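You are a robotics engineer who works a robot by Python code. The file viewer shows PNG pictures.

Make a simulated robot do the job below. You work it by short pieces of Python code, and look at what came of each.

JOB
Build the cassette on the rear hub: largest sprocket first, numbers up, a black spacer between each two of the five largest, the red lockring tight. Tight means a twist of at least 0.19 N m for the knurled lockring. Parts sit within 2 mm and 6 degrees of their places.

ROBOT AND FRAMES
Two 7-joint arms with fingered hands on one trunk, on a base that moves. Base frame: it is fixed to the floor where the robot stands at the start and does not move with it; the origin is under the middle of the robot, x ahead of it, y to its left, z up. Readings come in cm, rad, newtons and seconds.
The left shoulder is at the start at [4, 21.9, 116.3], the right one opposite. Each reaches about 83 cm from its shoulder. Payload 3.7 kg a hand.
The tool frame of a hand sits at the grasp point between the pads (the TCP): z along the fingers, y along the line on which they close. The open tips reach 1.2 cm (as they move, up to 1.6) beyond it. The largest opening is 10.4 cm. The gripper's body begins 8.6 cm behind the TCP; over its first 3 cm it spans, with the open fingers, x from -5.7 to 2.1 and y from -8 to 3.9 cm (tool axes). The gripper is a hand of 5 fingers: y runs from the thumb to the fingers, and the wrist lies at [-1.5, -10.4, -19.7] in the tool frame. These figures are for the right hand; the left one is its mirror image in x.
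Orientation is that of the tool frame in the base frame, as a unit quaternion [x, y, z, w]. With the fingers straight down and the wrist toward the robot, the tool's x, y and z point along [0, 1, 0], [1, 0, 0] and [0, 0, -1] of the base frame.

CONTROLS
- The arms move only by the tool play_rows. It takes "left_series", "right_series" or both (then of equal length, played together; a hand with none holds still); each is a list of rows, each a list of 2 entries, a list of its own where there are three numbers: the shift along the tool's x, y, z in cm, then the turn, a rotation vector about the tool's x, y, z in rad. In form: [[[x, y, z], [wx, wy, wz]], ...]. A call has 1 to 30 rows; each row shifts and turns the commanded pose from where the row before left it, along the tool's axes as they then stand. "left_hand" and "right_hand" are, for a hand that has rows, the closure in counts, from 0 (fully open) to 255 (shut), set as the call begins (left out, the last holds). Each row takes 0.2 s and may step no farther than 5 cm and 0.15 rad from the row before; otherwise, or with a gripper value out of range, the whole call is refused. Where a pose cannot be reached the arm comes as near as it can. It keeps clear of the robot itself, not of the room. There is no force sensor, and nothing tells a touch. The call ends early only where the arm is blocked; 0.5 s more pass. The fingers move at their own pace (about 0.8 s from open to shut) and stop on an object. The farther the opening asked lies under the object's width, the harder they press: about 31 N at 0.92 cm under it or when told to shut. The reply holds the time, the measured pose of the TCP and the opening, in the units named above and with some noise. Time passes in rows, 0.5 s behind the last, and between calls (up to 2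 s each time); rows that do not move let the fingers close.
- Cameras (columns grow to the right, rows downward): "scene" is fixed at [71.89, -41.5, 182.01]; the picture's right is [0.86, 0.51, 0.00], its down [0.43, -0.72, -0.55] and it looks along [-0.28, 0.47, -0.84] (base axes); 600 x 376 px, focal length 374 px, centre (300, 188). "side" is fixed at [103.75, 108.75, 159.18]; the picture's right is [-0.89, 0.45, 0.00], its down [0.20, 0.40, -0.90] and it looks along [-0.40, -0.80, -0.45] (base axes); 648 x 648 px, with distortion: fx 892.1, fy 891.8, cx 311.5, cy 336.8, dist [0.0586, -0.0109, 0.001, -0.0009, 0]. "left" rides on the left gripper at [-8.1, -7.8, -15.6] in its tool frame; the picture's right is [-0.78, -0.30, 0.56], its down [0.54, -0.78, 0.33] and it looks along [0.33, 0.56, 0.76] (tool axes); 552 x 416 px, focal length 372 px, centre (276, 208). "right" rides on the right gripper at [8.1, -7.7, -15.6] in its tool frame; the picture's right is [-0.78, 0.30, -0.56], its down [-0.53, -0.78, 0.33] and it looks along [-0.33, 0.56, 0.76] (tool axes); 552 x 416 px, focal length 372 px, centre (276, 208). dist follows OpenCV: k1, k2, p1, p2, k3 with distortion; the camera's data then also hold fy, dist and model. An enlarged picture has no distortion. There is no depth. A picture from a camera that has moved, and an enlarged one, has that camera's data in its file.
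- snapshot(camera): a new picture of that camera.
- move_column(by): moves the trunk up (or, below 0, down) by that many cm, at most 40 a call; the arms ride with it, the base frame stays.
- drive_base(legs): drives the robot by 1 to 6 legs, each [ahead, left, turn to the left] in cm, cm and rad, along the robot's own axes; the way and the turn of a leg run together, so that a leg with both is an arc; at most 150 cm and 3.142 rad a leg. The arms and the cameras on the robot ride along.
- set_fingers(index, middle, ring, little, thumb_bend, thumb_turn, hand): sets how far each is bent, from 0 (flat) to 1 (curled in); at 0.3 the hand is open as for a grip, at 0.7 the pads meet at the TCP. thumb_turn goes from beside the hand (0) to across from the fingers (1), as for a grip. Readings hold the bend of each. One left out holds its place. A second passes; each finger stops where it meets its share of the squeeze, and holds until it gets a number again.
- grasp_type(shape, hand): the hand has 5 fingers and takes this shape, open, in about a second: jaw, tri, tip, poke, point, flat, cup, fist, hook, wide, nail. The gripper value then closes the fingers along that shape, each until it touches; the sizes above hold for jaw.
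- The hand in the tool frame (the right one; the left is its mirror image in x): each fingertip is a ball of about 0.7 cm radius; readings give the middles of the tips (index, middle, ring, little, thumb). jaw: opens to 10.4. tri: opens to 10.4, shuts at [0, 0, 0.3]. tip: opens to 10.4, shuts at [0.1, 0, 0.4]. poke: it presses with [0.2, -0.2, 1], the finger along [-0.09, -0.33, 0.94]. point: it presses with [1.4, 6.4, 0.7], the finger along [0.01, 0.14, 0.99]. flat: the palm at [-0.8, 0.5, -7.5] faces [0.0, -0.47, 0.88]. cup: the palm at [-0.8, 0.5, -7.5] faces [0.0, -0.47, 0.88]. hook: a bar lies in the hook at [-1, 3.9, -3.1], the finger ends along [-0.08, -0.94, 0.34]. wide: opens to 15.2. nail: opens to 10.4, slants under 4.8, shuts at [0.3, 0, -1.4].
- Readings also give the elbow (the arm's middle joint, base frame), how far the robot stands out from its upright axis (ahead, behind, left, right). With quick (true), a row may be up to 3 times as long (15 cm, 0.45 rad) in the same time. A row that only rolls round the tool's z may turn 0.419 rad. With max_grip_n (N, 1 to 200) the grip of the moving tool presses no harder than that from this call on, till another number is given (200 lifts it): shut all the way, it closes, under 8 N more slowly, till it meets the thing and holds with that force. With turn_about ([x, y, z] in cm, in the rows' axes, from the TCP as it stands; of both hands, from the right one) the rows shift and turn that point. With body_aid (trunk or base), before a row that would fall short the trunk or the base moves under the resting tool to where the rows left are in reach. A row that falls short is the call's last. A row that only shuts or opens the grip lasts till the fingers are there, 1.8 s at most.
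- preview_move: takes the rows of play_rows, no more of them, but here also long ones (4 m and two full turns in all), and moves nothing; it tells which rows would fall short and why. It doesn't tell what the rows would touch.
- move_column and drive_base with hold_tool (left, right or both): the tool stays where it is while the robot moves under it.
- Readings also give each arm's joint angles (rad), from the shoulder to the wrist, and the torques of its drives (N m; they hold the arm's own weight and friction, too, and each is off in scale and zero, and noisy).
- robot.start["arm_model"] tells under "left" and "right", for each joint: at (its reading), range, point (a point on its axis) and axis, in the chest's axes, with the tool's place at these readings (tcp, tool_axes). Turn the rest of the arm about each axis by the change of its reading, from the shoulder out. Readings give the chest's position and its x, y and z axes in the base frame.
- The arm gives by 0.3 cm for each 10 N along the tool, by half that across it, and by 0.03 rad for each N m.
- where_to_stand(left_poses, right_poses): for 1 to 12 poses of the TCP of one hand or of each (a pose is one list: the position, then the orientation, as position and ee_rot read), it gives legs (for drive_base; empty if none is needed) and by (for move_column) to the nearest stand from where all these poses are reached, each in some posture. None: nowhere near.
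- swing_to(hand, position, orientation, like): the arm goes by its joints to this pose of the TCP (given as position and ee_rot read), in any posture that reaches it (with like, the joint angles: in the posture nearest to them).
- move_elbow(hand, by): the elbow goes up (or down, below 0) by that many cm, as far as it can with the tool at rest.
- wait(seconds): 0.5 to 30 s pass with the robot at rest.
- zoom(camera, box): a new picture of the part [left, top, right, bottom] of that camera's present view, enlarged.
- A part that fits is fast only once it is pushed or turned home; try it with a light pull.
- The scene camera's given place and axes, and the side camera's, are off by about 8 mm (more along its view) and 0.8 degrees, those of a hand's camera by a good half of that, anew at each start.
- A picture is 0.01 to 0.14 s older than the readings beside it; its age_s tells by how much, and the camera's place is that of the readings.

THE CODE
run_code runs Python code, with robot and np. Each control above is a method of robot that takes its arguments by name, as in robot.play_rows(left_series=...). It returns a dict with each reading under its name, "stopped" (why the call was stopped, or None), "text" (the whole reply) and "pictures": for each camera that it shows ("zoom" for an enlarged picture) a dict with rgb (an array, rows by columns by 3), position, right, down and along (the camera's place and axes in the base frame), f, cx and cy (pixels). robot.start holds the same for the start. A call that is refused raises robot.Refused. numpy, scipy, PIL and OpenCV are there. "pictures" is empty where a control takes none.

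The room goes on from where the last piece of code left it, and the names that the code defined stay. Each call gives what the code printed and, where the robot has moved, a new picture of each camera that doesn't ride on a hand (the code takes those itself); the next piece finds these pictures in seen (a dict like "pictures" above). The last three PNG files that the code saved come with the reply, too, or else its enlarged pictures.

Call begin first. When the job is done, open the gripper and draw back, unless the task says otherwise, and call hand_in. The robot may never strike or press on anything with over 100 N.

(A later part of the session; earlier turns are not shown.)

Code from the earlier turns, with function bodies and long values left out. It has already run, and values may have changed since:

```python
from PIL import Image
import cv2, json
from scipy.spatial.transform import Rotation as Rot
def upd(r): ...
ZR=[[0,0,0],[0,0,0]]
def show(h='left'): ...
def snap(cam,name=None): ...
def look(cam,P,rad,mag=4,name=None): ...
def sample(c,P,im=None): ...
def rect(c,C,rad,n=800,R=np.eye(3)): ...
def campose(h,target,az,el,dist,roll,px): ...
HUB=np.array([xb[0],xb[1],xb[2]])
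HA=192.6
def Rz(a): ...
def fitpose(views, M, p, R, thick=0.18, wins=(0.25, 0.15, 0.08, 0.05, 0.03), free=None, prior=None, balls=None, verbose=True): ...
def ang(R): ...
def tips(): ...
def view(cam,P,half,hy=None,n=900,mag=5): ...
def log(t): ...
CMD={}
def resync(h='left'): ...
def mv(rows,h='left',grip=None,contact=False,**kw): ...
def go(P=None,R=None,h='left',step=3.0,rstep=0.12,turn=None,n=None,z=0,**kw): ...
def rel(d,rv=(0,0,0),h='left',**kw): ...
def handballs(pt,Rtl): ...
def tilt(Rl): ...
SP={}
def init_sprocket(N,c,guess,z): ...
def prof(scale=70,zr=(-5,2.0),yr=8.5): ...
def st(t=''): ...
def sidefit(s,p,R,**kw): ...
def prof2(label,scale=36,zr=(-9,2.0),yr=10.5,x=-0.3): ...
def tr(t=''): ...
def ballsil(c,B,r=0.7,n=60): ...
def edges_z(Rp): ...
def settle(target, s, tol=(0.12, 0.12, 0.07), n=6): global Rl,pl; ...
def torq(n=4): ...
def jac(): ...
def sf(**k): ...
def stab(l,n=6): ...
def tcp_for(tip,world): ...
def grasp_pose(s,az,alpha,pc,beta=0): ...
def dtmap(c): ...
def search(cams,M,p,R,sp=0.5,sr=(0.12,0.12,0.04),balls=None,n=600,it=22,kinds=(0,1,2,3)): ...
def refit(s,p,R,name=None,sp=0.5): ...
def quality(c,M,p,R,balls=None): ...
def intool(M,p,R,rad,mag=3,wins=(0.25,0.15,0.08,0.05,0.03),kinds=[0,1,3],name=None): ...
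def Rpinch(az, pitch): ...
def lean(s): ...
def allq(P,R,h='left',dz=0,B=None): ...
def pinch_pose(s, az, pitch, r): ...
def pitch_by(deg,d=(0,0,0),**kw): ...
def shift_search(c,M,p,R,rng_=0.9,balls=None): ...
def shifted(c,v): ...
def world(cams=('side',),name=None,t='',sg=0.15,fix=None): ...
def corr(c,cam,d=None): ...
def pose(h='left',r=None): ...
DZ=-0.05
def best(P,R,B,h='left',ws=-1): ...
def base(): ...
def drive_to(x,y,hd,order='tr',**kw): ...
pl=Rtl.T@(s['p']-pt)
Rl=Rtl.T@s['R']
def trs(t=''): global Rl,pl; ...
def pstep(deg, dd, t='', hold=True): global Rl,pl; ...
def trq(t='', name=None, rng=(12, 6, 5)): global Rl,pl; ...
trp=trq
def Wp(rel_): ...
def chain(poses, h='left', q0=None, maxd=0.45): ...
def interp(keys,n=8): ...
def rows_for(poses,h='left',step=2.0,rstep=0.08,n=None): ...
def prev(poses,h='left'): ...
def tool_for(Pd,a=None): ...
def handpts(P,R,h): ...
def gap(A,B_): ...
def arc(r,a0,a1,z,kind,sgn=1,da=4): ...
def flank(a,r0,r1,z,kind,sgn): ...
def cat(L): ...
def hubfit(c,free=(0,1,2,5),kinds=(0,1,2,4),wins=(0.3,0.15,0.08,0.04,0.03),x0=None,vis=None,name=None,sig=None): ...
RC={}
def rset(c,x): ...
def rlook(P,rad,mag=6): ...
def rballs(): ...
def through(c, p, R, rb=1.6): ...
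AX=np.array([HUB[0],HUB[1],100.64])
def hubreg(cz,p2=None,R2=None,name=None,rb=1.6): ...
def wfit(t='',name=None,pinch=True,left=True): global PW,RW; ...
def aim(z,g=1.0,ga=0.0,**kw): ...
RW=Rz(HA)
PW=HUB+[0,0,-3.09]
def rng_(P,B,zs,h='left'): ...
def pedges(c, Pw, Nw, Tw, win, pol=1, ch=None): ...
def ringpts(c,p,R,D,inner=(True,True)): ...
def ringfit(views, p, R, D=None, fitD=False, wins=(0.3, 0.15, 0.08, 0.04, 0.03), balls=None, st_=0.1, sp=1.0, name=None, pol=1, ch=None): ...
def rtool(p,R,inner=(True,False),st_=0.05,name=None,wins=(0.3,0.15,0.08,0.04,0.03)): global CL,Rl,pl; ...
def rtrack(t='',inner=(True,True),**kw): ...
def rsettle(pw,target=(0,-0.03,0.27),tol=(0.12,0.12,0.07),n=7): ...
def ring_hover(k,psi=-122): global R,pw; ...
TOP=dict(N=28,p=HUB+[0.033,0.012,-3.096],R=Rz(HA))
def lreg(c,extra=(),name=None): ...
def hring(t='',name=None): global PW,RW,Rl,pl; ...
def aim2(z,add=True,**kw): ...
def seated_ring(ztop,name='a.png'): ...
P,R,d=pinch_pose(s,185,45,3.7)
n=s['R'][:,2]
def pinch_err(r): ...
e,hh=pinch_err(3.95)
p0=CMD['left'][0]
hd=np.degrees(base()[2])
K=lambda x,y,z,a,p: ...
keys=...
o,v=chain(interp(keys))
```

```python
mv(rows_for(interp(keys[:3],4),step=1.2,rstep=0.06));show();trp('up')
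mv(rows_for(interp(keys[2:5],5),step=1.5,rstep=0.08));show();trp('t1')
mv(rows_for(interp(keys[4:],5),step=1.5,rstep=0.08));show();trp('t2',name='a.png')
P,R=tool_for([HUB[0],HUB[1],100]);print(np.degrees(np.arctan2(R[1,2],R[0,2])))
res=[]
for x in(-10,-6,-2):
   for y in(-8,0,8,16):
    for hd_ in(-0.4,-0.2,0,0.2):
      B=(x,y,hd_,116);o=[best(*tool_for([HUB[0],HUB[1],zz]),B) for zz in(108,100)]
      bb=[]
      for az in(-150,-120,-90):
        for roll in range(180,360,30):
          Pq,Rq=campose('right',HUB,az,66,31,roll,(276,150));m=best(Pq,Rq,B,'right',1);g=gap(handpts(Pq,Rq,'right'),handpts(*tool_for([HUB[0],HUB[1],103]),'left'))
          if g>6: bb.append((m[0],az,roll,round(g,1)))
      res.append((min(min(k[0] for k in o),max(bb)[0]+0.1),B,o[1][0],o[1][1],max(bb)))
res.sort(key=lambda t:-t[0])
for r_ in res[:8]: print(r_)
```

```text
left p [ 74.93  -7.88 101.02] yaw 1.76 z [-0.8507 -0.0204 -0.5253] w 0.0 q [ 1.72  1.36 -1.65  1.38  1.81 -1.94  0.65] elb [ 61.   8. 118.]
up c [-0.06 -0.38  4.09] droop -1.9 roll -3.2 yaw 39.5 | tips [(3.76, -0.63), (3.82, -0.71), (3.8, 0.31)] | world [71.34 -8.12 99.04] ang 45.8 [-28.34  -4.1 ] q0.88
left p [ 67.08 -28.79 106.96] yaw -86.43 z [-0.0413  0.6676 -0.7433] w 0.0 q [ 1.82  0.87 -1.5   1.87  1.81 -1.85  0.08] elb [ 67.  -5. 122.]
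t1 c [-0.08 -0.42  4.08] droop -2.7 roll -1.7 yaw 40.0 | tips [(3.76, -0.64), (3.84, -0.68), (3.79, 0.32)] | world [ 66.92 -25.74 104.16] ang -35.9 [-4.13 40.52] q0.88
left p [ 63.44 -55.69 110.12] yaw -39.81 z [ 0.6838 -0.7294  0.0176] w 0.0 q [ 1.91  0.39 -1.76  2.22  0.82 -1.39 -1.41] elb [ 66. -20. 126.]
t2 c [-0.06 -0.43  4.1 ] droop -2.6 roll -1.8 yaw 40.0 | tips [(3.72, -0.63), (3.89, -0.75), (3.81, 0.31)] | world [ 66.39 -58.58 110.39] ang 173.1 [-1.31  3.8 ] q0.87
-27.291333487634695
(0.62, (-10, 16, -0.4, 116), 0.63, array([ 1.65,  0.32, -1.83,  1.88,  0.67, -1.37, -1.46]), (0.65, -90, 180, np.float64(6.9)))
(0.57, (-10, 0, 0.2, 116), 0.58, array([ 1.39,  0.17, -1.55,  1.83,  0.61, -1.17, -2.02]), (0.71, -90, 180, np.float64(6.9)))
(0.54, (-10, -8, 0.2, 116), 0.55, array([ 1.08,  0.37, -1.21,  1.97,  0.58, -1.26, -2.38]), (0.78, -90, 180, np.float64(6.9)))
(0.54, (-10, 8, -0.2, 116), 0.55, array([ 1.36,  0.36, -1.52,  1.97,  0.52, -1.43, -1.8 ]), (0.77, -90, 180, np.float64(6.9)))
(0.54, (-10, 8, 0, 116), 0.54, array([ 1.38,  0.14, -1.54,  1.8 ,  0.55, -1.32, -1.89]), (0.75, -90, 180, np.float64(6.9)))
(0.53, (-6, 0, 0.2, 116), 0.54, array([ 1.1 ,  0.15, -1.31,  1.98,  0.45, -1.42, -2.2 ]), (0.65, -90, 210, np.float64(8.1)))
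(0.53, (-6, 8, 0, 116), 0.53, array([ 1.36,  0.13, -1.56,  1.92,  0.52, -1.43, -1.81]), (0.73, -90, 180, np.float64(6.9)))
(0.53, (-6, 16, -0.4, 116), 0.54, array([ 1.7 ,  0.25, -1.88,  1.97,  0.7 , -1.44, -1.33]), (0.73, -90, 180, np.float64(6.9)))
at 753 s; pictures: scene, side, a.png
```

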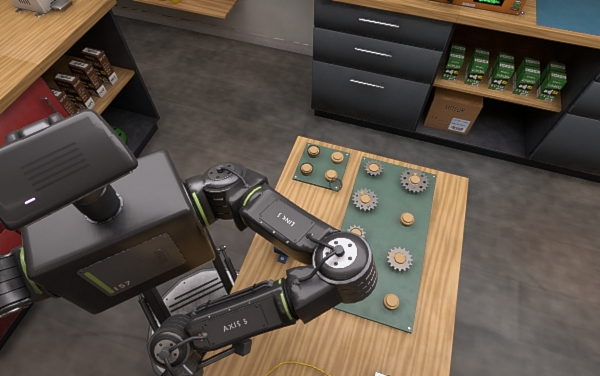

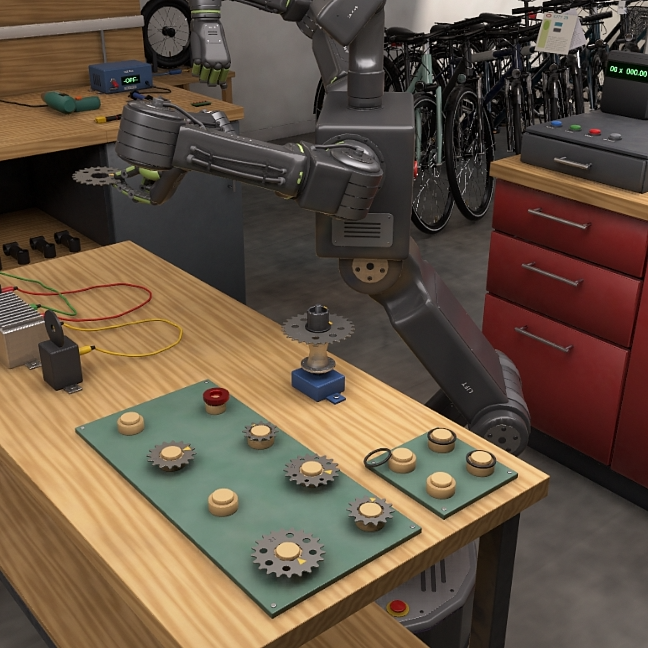

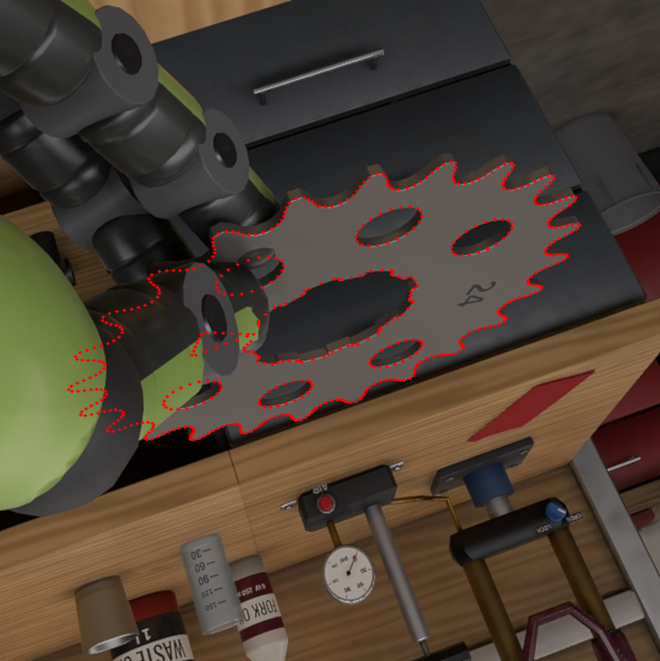

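```python
upd(robot.drive_base(legs=[[-7,0,0]]))
drive_to(-7,8,-0.17,order='rt');show();show('right');trp('drv')
P,R=tool_for([HUB[0]+2,HUB[1]+8,109]);P2,R2=tool_for([HUB[0]+2,HUB[1]+8,103])
prev([(P,R),(P2,R2),tool_for([HUB[0],HUB[1],103]),tool_for([HUB[0],HUB[1],99.5])])
go(P,R,step=1.5,rstep=0.04);go(P2,R2,step=1.5);show();trp('beside')
for az,roll in((-90,210),(-90,240),(-90,270),(-110,240),(-70,210)):
    Pq,Rq=campose('right',HUB,az,66,31,roll,(276,135));print(az,roll,Pq.round(0),allq(Pq,Rq,'right')[-1],round(gap(handpts(Pq,Rq,'right'),handpts(*tool_for([HUB[0],HUB[1],103]),'left')),1))
```

```text
base [-6.87   7.47  -0.179] chest [-6.6, 7.14, 116.69]
left p [ 40.68  -1.45 110.08] yaw -19.11 z [ 0.9021 -0.4311  0.018 ] w 0.0 q [ 1.91  0.39 -1.76  2.22  0.82 -1.39 -1.42] elb [ 31.  33. 126.]
right p [ 23.2  -28.75 121.09] yaw 108.97 z [ 0.2144 -0.412  -0.8856] w 0.02 q [ 2.68  0.95 -2.13  1.74 -0.77  1.77  1.77] elb [ -2. -41. 134.]
drv c [-0.09 -0.49  4.08] droop -2.4 roll 1.6 yaw 40.5 | tips [(3.73, -0.66), (3.89, -0.76), (3.84, 0.41)] | world [ 44.64  -3.22 110.67] ang -165.1 [-3.83 -0.06] q0.81
every row is in reach
left fingertips at the last pose, as now bent (base frame): [[43.4, -3.8, 98.6], [42.4, -5.5, 98.6], [35.7, -3.5, 99.7], [34.7, -4.4, 99.8], [42.9, -4.5, 99.6]]
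left p [ 44.46   3.87 102.69] yaw -174.77 z [ 0.8827 -0.4681 -0.0408] w 0.0 q [ 1.75  0.63 -1.88  2.24  0.64 -1.18 -1.54] elb [ 30.  40. 121.]
beside c [-0.05 -0.48  4.11] droop -2.3 roll 2.0 yaw 40.2 | tips [(3.77, -0.66), (3.91, -0.75), (3.9, 0.4)] | world [ 48.14   2.04 102.82] ang -167.7 [-0.18 -0.42] q0.84
-90 210 [ 50.  -6. 114.] (0.71, [2.09, 0.36, -1.83, 1.3, -1.05, 1.3, 0.34], [18.0, -29.0, 131.0]) 8.4
-90 240 [ 52.  -8. 113.] (0.54, [2.07, 0.16, -1.94, 0.93, -0.92, 1.46, 0.66], [21.0, -23.0, 131.0]) 10.4
-90 270 [ 53. -12. 112.] (0.26, [1.96, -0.12, -2.24, 0.3, -0.63, 1.74, 0.83], [23.0, -15.0, 127.0]) 11.6
-110 240 [ 51. -10. 113.] (0.59, [2.1, 0.2, -1.95, 1.04, -0.99, 1.42, 1.06], [20.0, -25.0, 132.0]) 10.2
-70 210 [ 50.  -5. 114.] (0.64, [2.06, 0.33, -1.84, 1.18, -0.92, 1.37, -0.1], [19.0, -28.0, 131.0]) 8.8
at 762 s; pictures: scene, side, 2452_zoom.png, 2453_zoom.png, 2454_zoom.png
```

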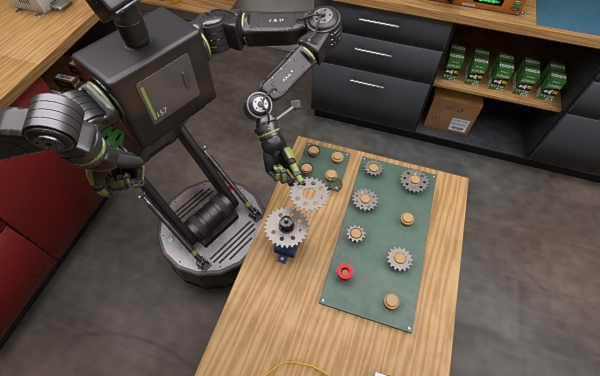

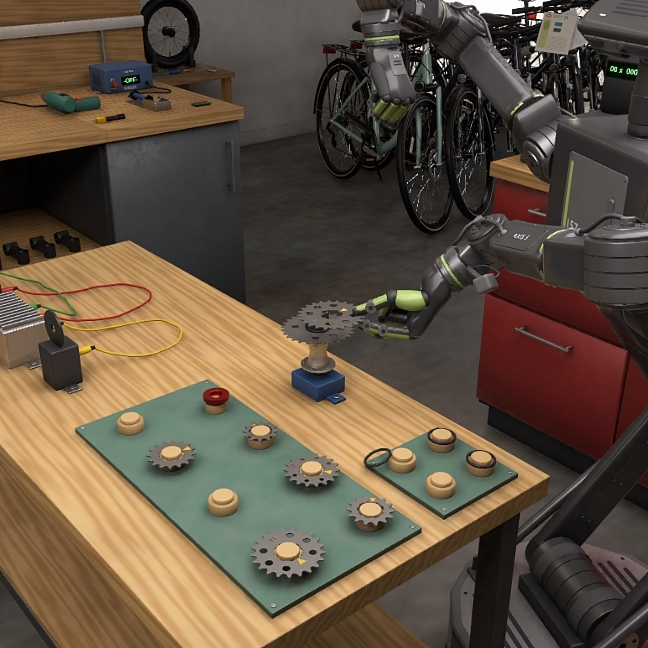

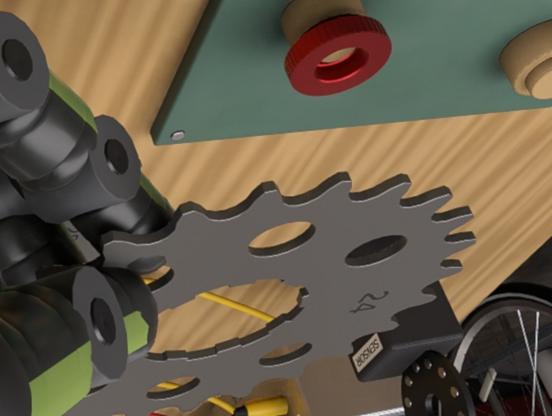

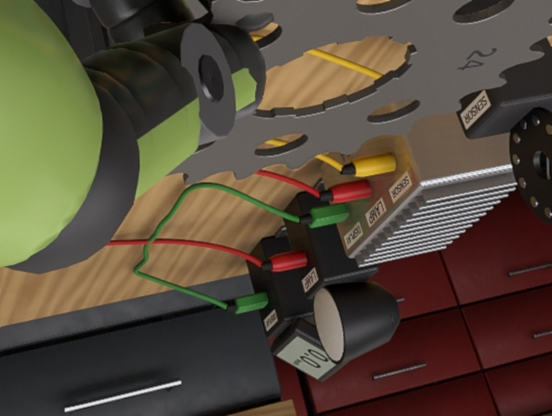

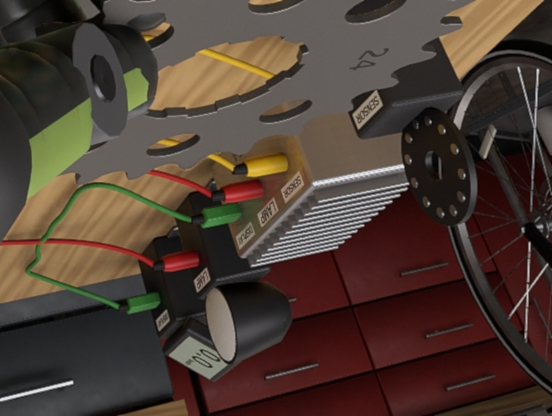

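```python
Po,Ro=campose('right',HUB,-90,66,31,240,(276,135));Po2=Po+[-8,-16,6]
p0,R0=CMD['right'][:2];rv=Rot.from_matrix(Ro@R0.T).as_rotvec()
poses=[(p0+(Po2-p0)*t,Rot.from_rotvec(rv*t).as_matrix()@R0) for t in np.linspace(0.2,1,5)]+[(Po,Ro)]
prev(poses,'right');mv(rows_for(poses,'right',step=2.5,rstep=0.1),'right');show('right')
c=look('right',HUB+[0,0,-1.5],7,4);M=SP[28]['M'];k=np.hypot(M[0][:,0],M[0][:,1])>2.2;M=tuple(m[k] for m in M);Bq=rballs()+[(HUB+[0,0,-z],1.9) for z in(0.3,1,1.7)]
v=shift_search(c,M,TOP['p'],TOP['R'],1.0,Bq);p2,R2,_=fitpose([(c,'top',[0,1,2,3],0)],M,TOP['p']+v,TOP['R'],wins=(0.1,0.06,0.04,0.03),balls=Bq);print(p2-TOP['p'],tilt(R2),ang(R2)%360)
c=look('right',HUB+[0,0,-1.0],3.2,6);x0=np.r_[p2-TOP['p'],0,0,0]
x,n_,md=hubfit(c,x0=x0,kinds=(0,1,4),wins=(0.1,0.06,0.04,0.03),sig=3,name='a.png');print(x[:3].round(3),np.degrees(x[3:]).round(2),n_,md)
snap('right','b.png');
```

```text
every row is in reach
right fingertips at the last pose, as now bent (base frame): [[48.9, -9.3, 117.5], [49.3, -8.0, 117.9], [49.4, -6.5, 118.7], [49.2, -5.4, 119.3], [49.7, -10.0, 113.0]]
right p [ 52.45  -8.66 112.94] yaw 163.20 z [ 0.685   0.052  -0.7267] w 0.02 q [ 2.06  0.18 -1.9   0.95 -0.96  1.48  0.67] elb [ 20. -24. 131.]
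fit n [532] med mm [0.046] shifts [[0.0, -0.0, -0.0]]
[ 0.01736258 -0.36733121 -0.26452715] [-0.12 -0.17] 192.45978656278072
[ 0.027 -0.633  0.332] [0. 0. 0.] 113 0.0020753532090151154
at 768 s; pictures: scene, side, a.png, b.png
```

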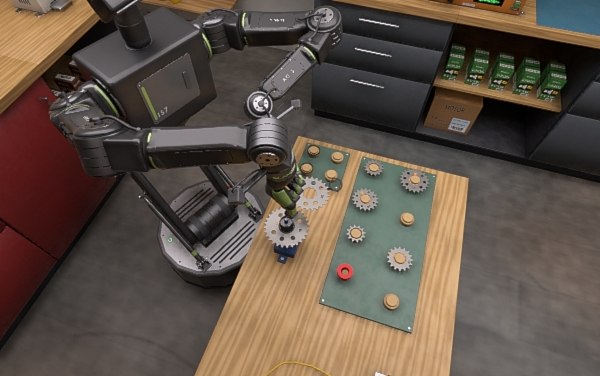

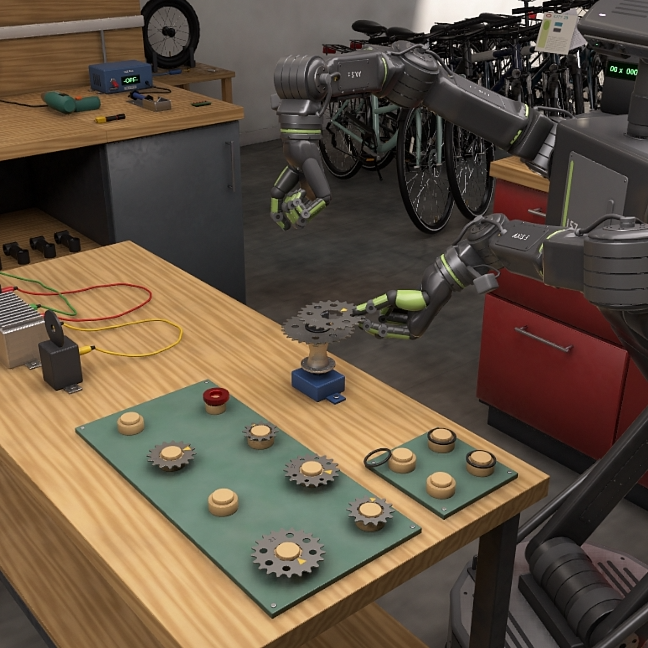

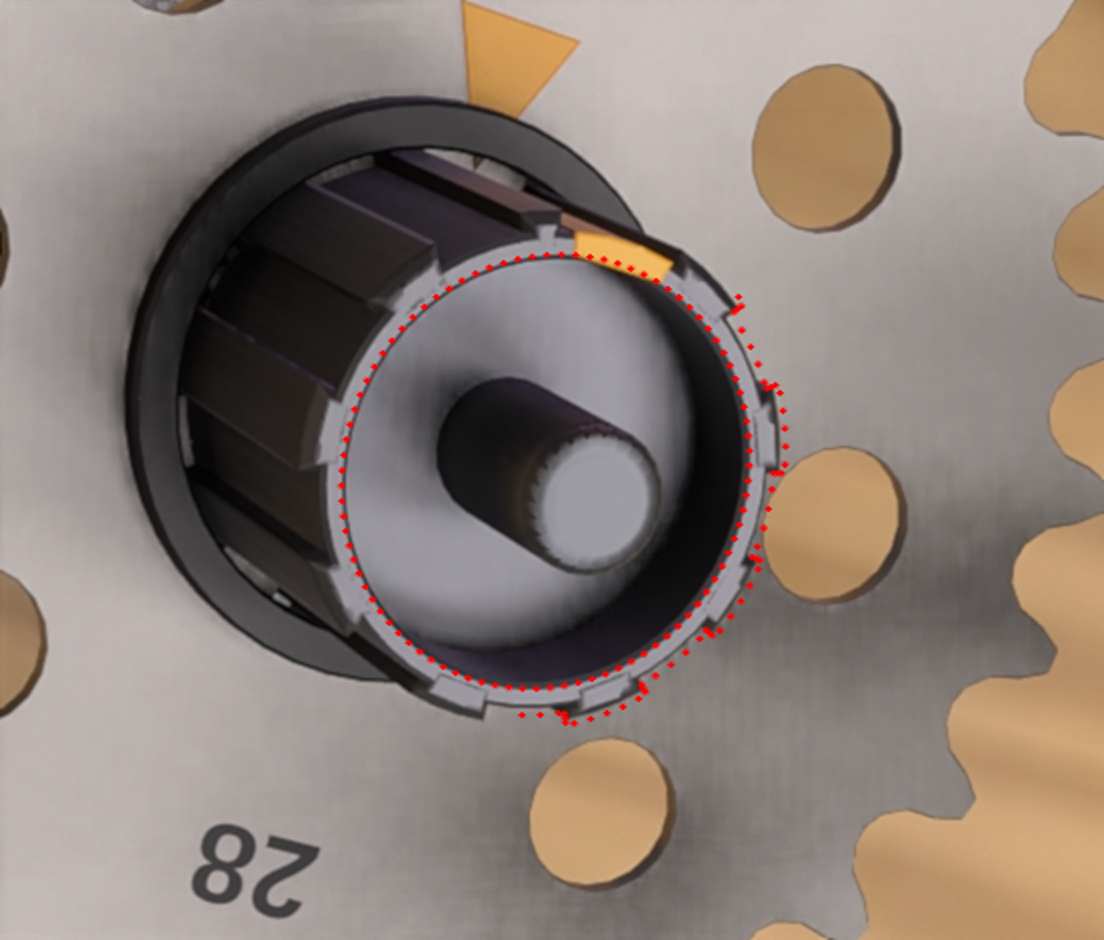

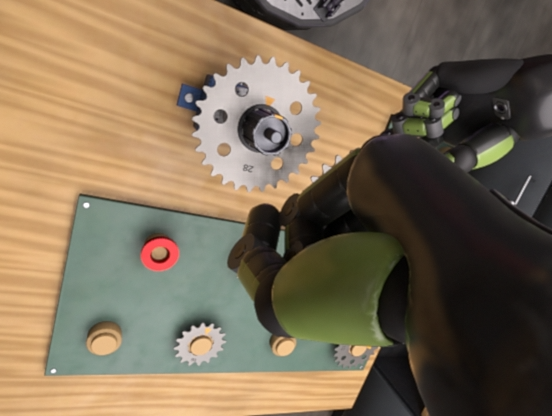

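```python
rset(c,x0)
cref=dict(c);cref.update(RC)
for kinds in((0,),(0,1,4)): print(hubfit(cref,free=(0,1),kinds=kinds,wins=(0.08,0.04,0.03),sig=3))
hx0=hubfit(cref,free=(0,1),kinds=(0,),wins=(0.08,0.04,0.03),sig=3)[0]
TPL=cv2.cvtColor(rect(cref,AX+hx0[:3],0.56,112),cv2.COLOR_RGB2GRAY)
def hubreg(cz,p2=None,R2=None,name=None,rb=1.6):
    g=cv2.cvtColor(rect(cz,AX,1.26,252),cv2.COLOR_RGB2GRAY);m=cv2.matchTemplate(g,TPL,cv2.TM_CCOEFF_NORMED);j,i=np.unravel_index(m.argmax(),m.shape)
    x0=np.array([(i-70)/100,-(j-70)/100,0,0,0,0.])
    return x0,'m%.2f'%m.max()
go(*tool_for([HUB[0],HUB[1],102.4]),step=1.5,rstep=0.03);show()
wfit('over','a.png');
```

```text
(array([0.03357728, 0.01113333, 0.        , 0.        , 0.        ,
       0.        ]), 88, 0.010850209315044514)
(array([ 0.01735356, -0.0321439 ,  0.        ,  0.        ,  0.        ,
        0.        ]), 135, 0.006944478221591385)
left p [ 42.4   -4.37 102.18] yaw -169.33 z [ 0.8826 -0.4682 -0.0413] w 0.0 q [ 1.73  0.33 -1.83  2.1   0.67 -1.29 -1.42] elb [ 33.  31. 121.]
over c [-0.07 -0.48  4.09] droop -2.2 roll 1.7 yaw 40.7 | tips [(3.75, -0.74), (3.89, -0.76), (3.88, 0.39)] | world [ 46.13  -6.14 102.43] ang -167.2 [0.17 0.15] q0.85
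   REL HUB [-0.017  0.21   2.629] tilt [0.18 0.24] dang -0.00 (s -0.05 r 0.02) q 0.77 0.94 lat 0.014 hub sh [0.13 0.08] m0.95
at 769 s; pictures: scene, side, a.png
```

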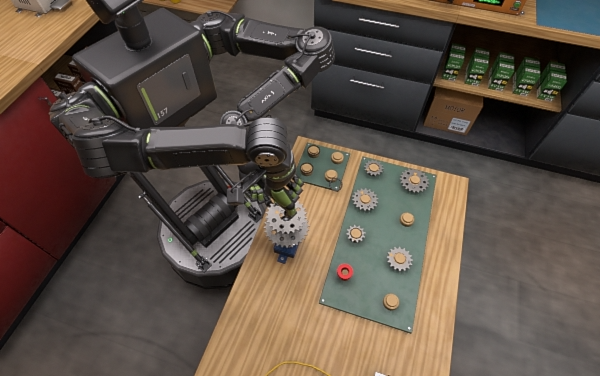

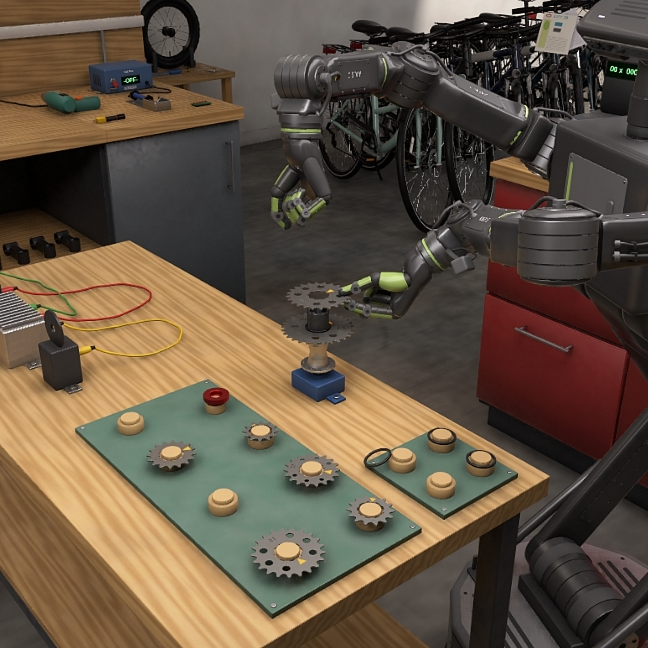

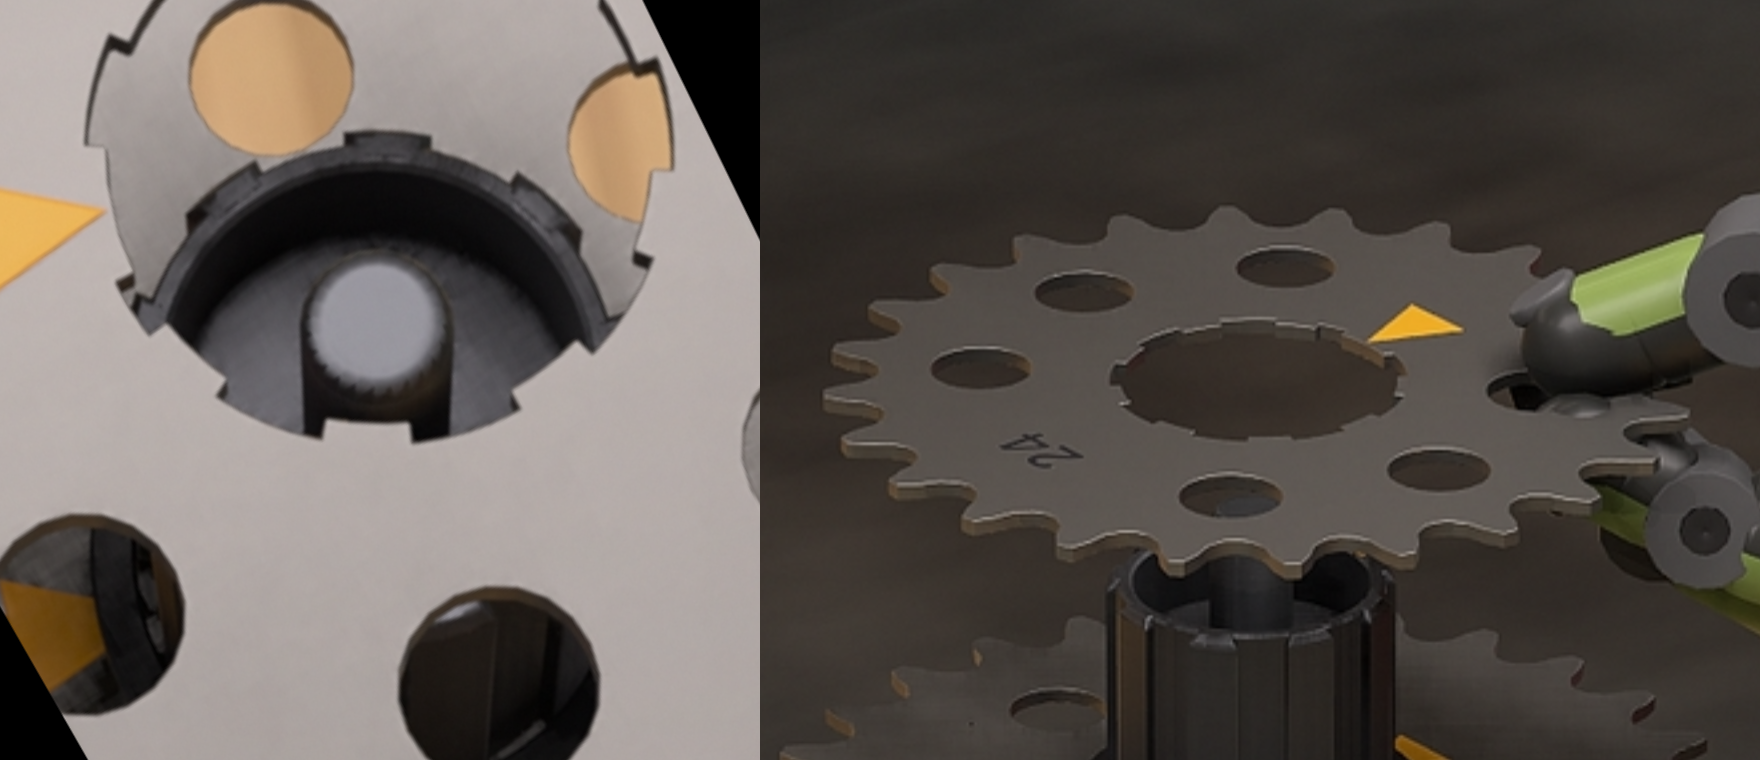

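```python
def sideprof(x,name,zr=(-7,3),yr=(-3,6.5),sc=110):
    pt,Rtl=pose();pt=PW-Rtl@pl
    c=look('side',pt+Rtl@[0,2,-2],7,6)
    Z,Y=np.meshgrid(zr[1]-(np.arange(int((zr[1]-zr[0])*sc))+.5)/sc,yr[0]+(np.arange(int((yr[1]-yr[0])*sc))+.5)/sc)
    im=sample(c,pt+x*Rtl[:,0]+Y[...,None]*Rtl[:,1]+Z[...,None]*Rtl[:,2]).copy();im=(255*(im/255.)**0.6).astype(np.uint8)
    for z in range(zr[0],zr[1]+1):
        for y in range(int(yr[0]),int(yr[1])+1):
            u,v=int((zr[1]-z)*sc),int((y-yr[0])*sc);cv2.drawMarker(im,(u,v),(255,0,0) if z==0 or y==0 else (0,255,255),0,9)
    Image.fromarray(im).save(name)
sideprof(-1.6,'a.png');st();print(pl)
```

```text
w 0.0 p [42.4, -4.37, 101.88] tips [[-0.73, 0.38, 0.37], [0.98, 0.46, 0.33], [2.51, -0.48, -6.62], [0.03, -0.72, 0.15]] bend [0.71, 0.71, 1.0, 1.0, 0.7, 1.0]
[-0.07235657 -0.47838698  4.08926415]
at 769 s; pictures: a.png
```

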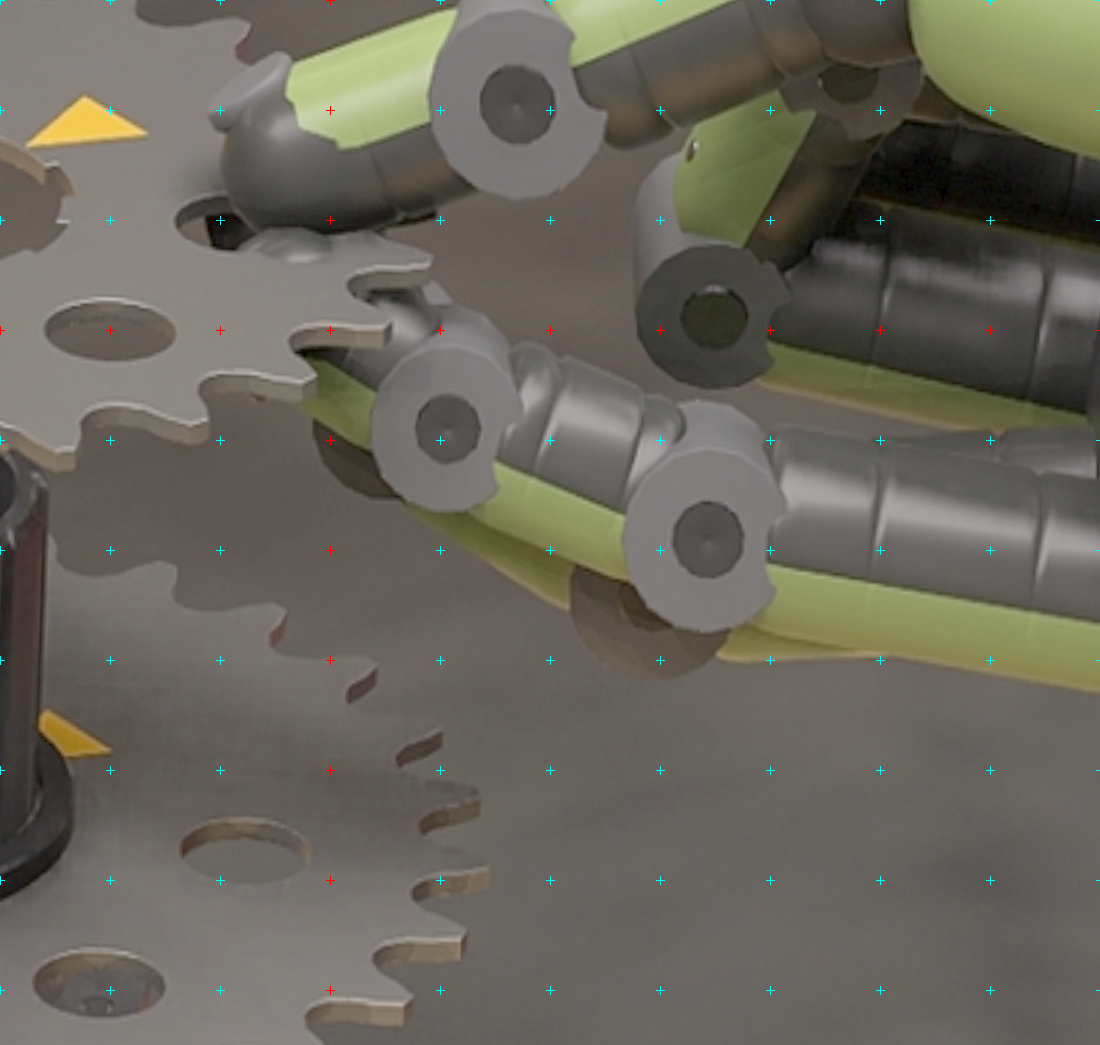

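```python
BIAS=np.array([0.005,0.005,0]);dh=CMD['left'][1][:,2].copy();dh[2]=0;dh/=np.linalg.norm(dh);axp=np.cross([0,0,1],dh)
def turn_about(D,C,d=(0,0,0),**kw):
    p0,R0=CMD['left'][:2];return go(C+D@(p0-C)+np.array(d),D@R0,contact=True,**kw)
def want(th): return Rot.from_rotvec(axp*np.radians(th)).as_matrix()@Rz(HA)
turn_about(want(3)@RW.T,PW,HUB+[0,0,1.6]-PW,step=0.4,rstep=0.02);wfit('1.6')
OFF=[];aim2(1.0,step=0.3);wfit('1.0')
aim2(0.55,step=0.3);wfit('0.55','a.png');print('want tilt',tilt(want(3)))
```

```text
1.6 c [-0.08 -0.48  4.07] droop -2.1 roll 1.7 yaw 40.7 | tips [(3.74, -0.74), (3.88, -0.77), (3.75, 0.4)] | world [ 46.28  -6.34 101.4 ] ang -167.1 [ 2.7  -1.47] q0.82
   REL HUB [ 0.056 -0.089  1.627] tilt [ 2.71 -1.3 ] dang 0.22 (s 0.20 r 0.23) q 0.79 0.92 lat 0.017 hub sh [0.11 0.06] m0.96
1.0 c [-0.16 -0.47  4.09] droop -1.7 roll 3.6 yaw 40.8 | tips [(3.76, -0.65), (3.92, -0.65), (3.77, 0.39)] | world [ 46.39  -6.15 100.66] ang -167.0 [ 2.21 -3.27] q0.84
   REL HUB [0.132 0.066 0.839] tilt [ 2.29 -3.13] dang 0.42 (s 0.40 r 0.43) q 0.79 0.91 lat 0.016 hub sh [0.11 0.06] m0.99
0.55 c [-0.13 -0.46  4.1 ] droop -1.7 roll 3.0 yaw 40.7 | tips [(3.67, -0.73), (3.86, -0.68), (3.78, 0.4)] | world [ 46.16  -6.22 100.28] ang -167.0 [ 2.37 -2.79] q0.84
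   REL HUB [-0.032 -0.014  0.47 ] tilt [ 2.49 -2.6 ] dang 0.22 (s 0.24 r 0.21) q 0.78 0.88 lat 0.017 hub sh [0.11 0.06] m1.00
want tilt [ 2.66 -1.39]
at 772 s; pictures: scene, side, a.png
```

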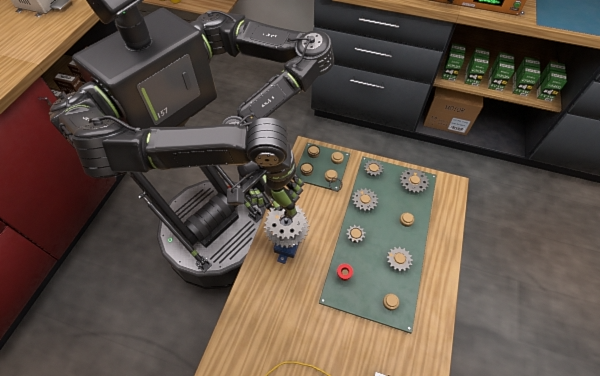

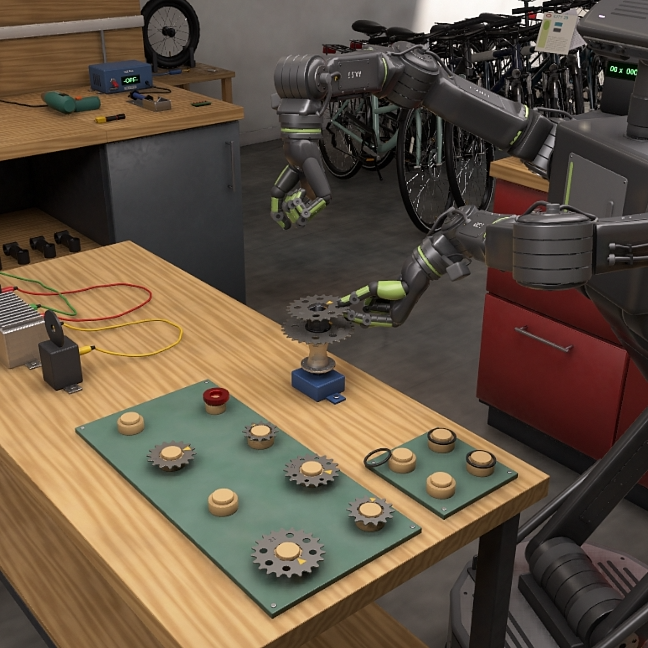

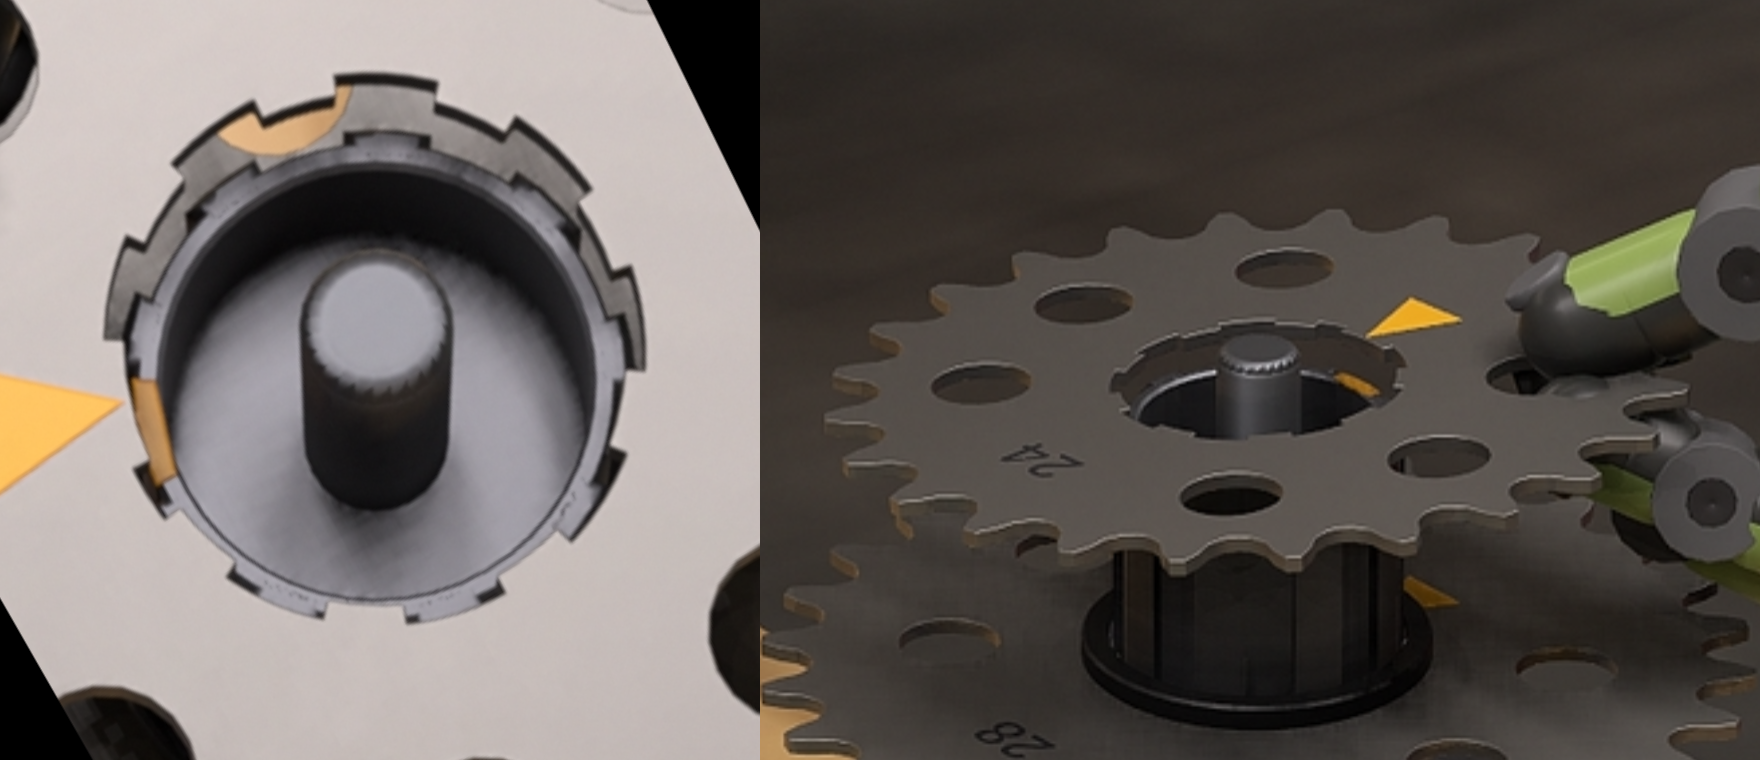

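```python
def below(N=28,p0=None):
    p0=TOP['p'] if p0 is None else p0
    t=SP[N];cs=look('side',p0,t['Rp']+1.2,5);M=t['M'];v=(cs['position']-p0)[:2];v=v/np.linalg.norm(v);Pw=M[0]@Rz(HA).T;k=(Pw[:,:2]@v>0.3)&(np.hypot(Pw[:,0],Pw[:,1])>2.3);M=tuple(m[k] for m in M)
    p2,R2,_=fitpose([(cs,'both',[0,1],0)],M,p0,Rz(HA),wins=(0.2,0.1,0.05,0.03),prior=np.array([.02,.02,.3,.1,.1,.01]),balls=handballs(*pose()),verbose=False);print('   below',N,(p2-HUB).round(3),tilt(R2))
below()
aim2(-0.05,step=0.2);wfit('-0.05','a.png');below()
```

```text
below 28 [ 0.036  0.011 -3.022] [0.82 0.62]
-0.05 c [-0.09 -0.46  4.08] droop -1.7 roll 1.3 yaw 40.6 | tips [(3.67, -0.72), (3.83, -0.72), (3.76, 0.39)] | world [46.25 -6.23 99.72] ang -167.1 [ 3.34 -1.37] q0.83
   REL HUB [-0.011 -0.022 -0.142] tilt [ 3.37 -1.22] dang 0.22 (s 0.21 r 0.22) q 0.79 0.89 lat 0.017 hub sh [0.12 0.05] m1.00
   below 28 [ 0.031  0.013 -3.243] [-1.78 -3.41]
at 774 s; pictures: scene, side, a.png
```

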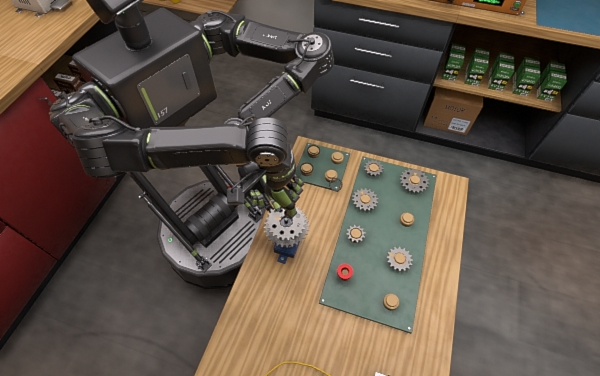

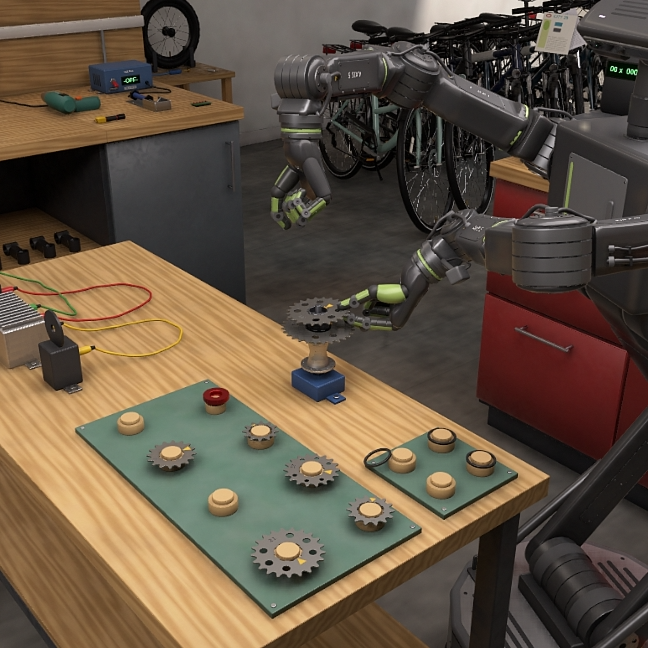

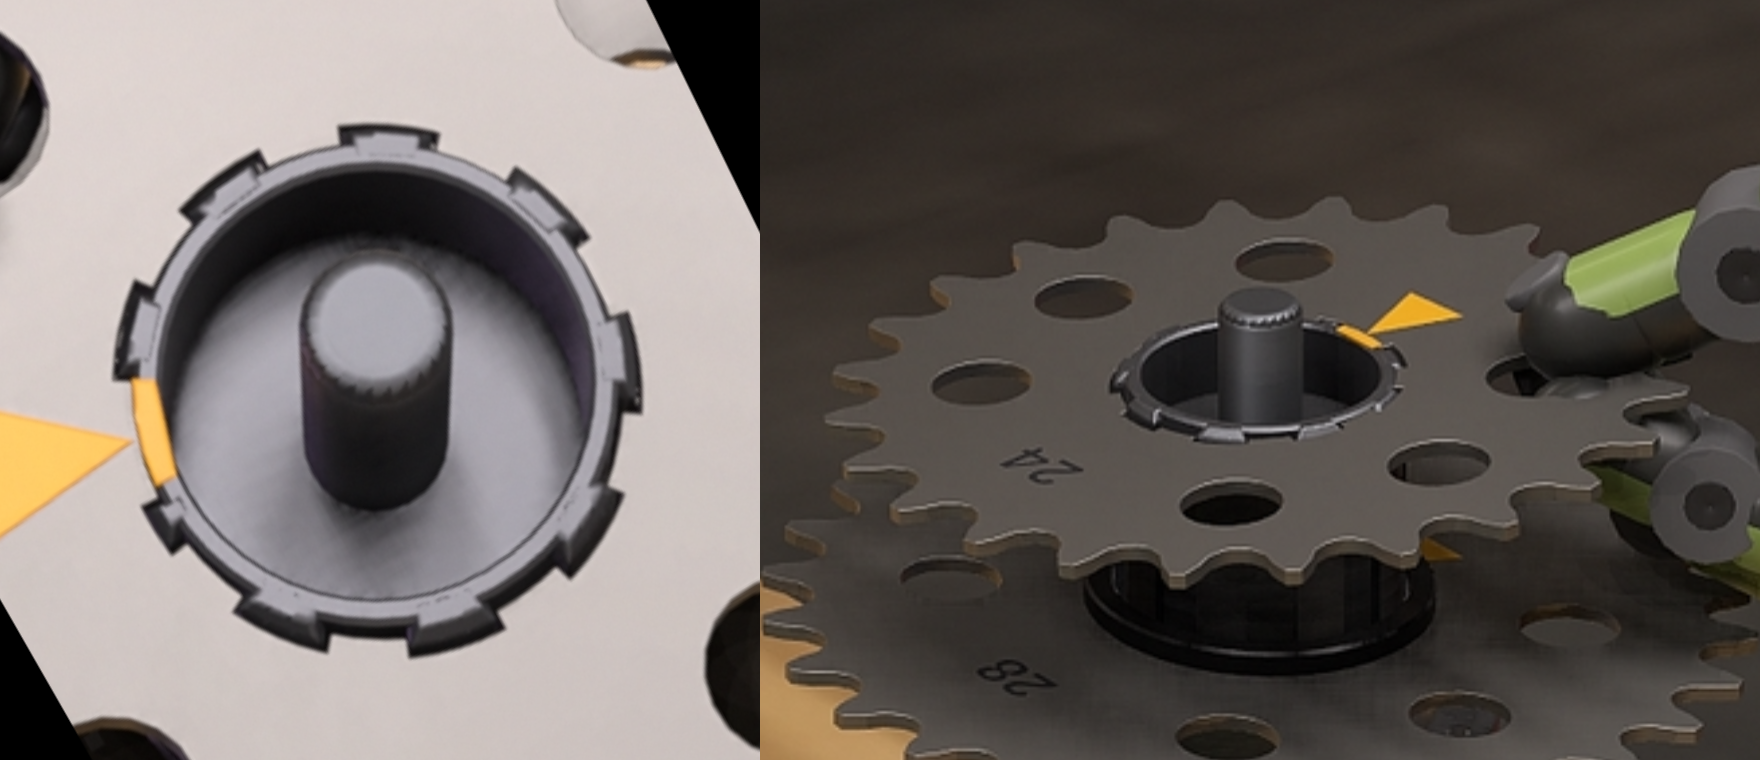

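```python
turn_about(Rot.from_rotvec(axp*np.radians(2.2)).as_matrix(),PW-5.6*dh,rstep=0.015);wfit('tip');below()
mv([ZR]*2,grip=255,contact=True,max_grip_n=4);upd(robot.wait(seconds=1));wfit('4N','a.png');below();st()
```

```text
tip c [-0.09 -0.49  4.08] droop -2.1 roll 1.2 yaw 40.6 | tips [(3.67, -0.72), (3.83, -0.72), (3.76, 0.39)] | world [46.29 -6.21 99.46] ang -166.8 [ 5.04 -1.79] q0.83
   REL HUB [-0.012 -0.019 -0.287] tilt [ 4.91 -1.6 ] dang 0.36 (s 0.36 r 0.36) q 0.79 0.90 lat 0.013 hub sh [0.12 0.02] m1.00
   below 28 [ 0.035  0.011 -2.938] [0.17 1.03]
4N c [-0.15 -0.36  4.12] droop 0.6 roll 1.2 yaw 40.7 | tips [(3.77, -0.83), (3.94, -0.88), (3.81, 0.57)] | world [46.29 -6.2  99.35] ang -166.8 [ 7.44 -3.01] q0.76
   REL HUB [-0.02  -0.01  -0.425] tilt [ 7.51 -2.86] dang 0.50 (s 0.49 r 0.51) q 0.77 0.91 lat 0.017 hub sh [0.14 0.05] m1.00
   below 28 [ 0.037  0.01  -2.937] [0.15 1.07]
 w 0.0 p [42.41, -4.47, 99.34] tips [[-0.94, 0.42, 0.38], [0.87, 0.5, 0.27], [2.52, -0.55, -6.34], [0.01, -0.97, 0.27]] bend [0.7, 0.71, 1.0, 1.0, 0.7, 1.0]
at 776 s; pictures: scene, side, a.png
```

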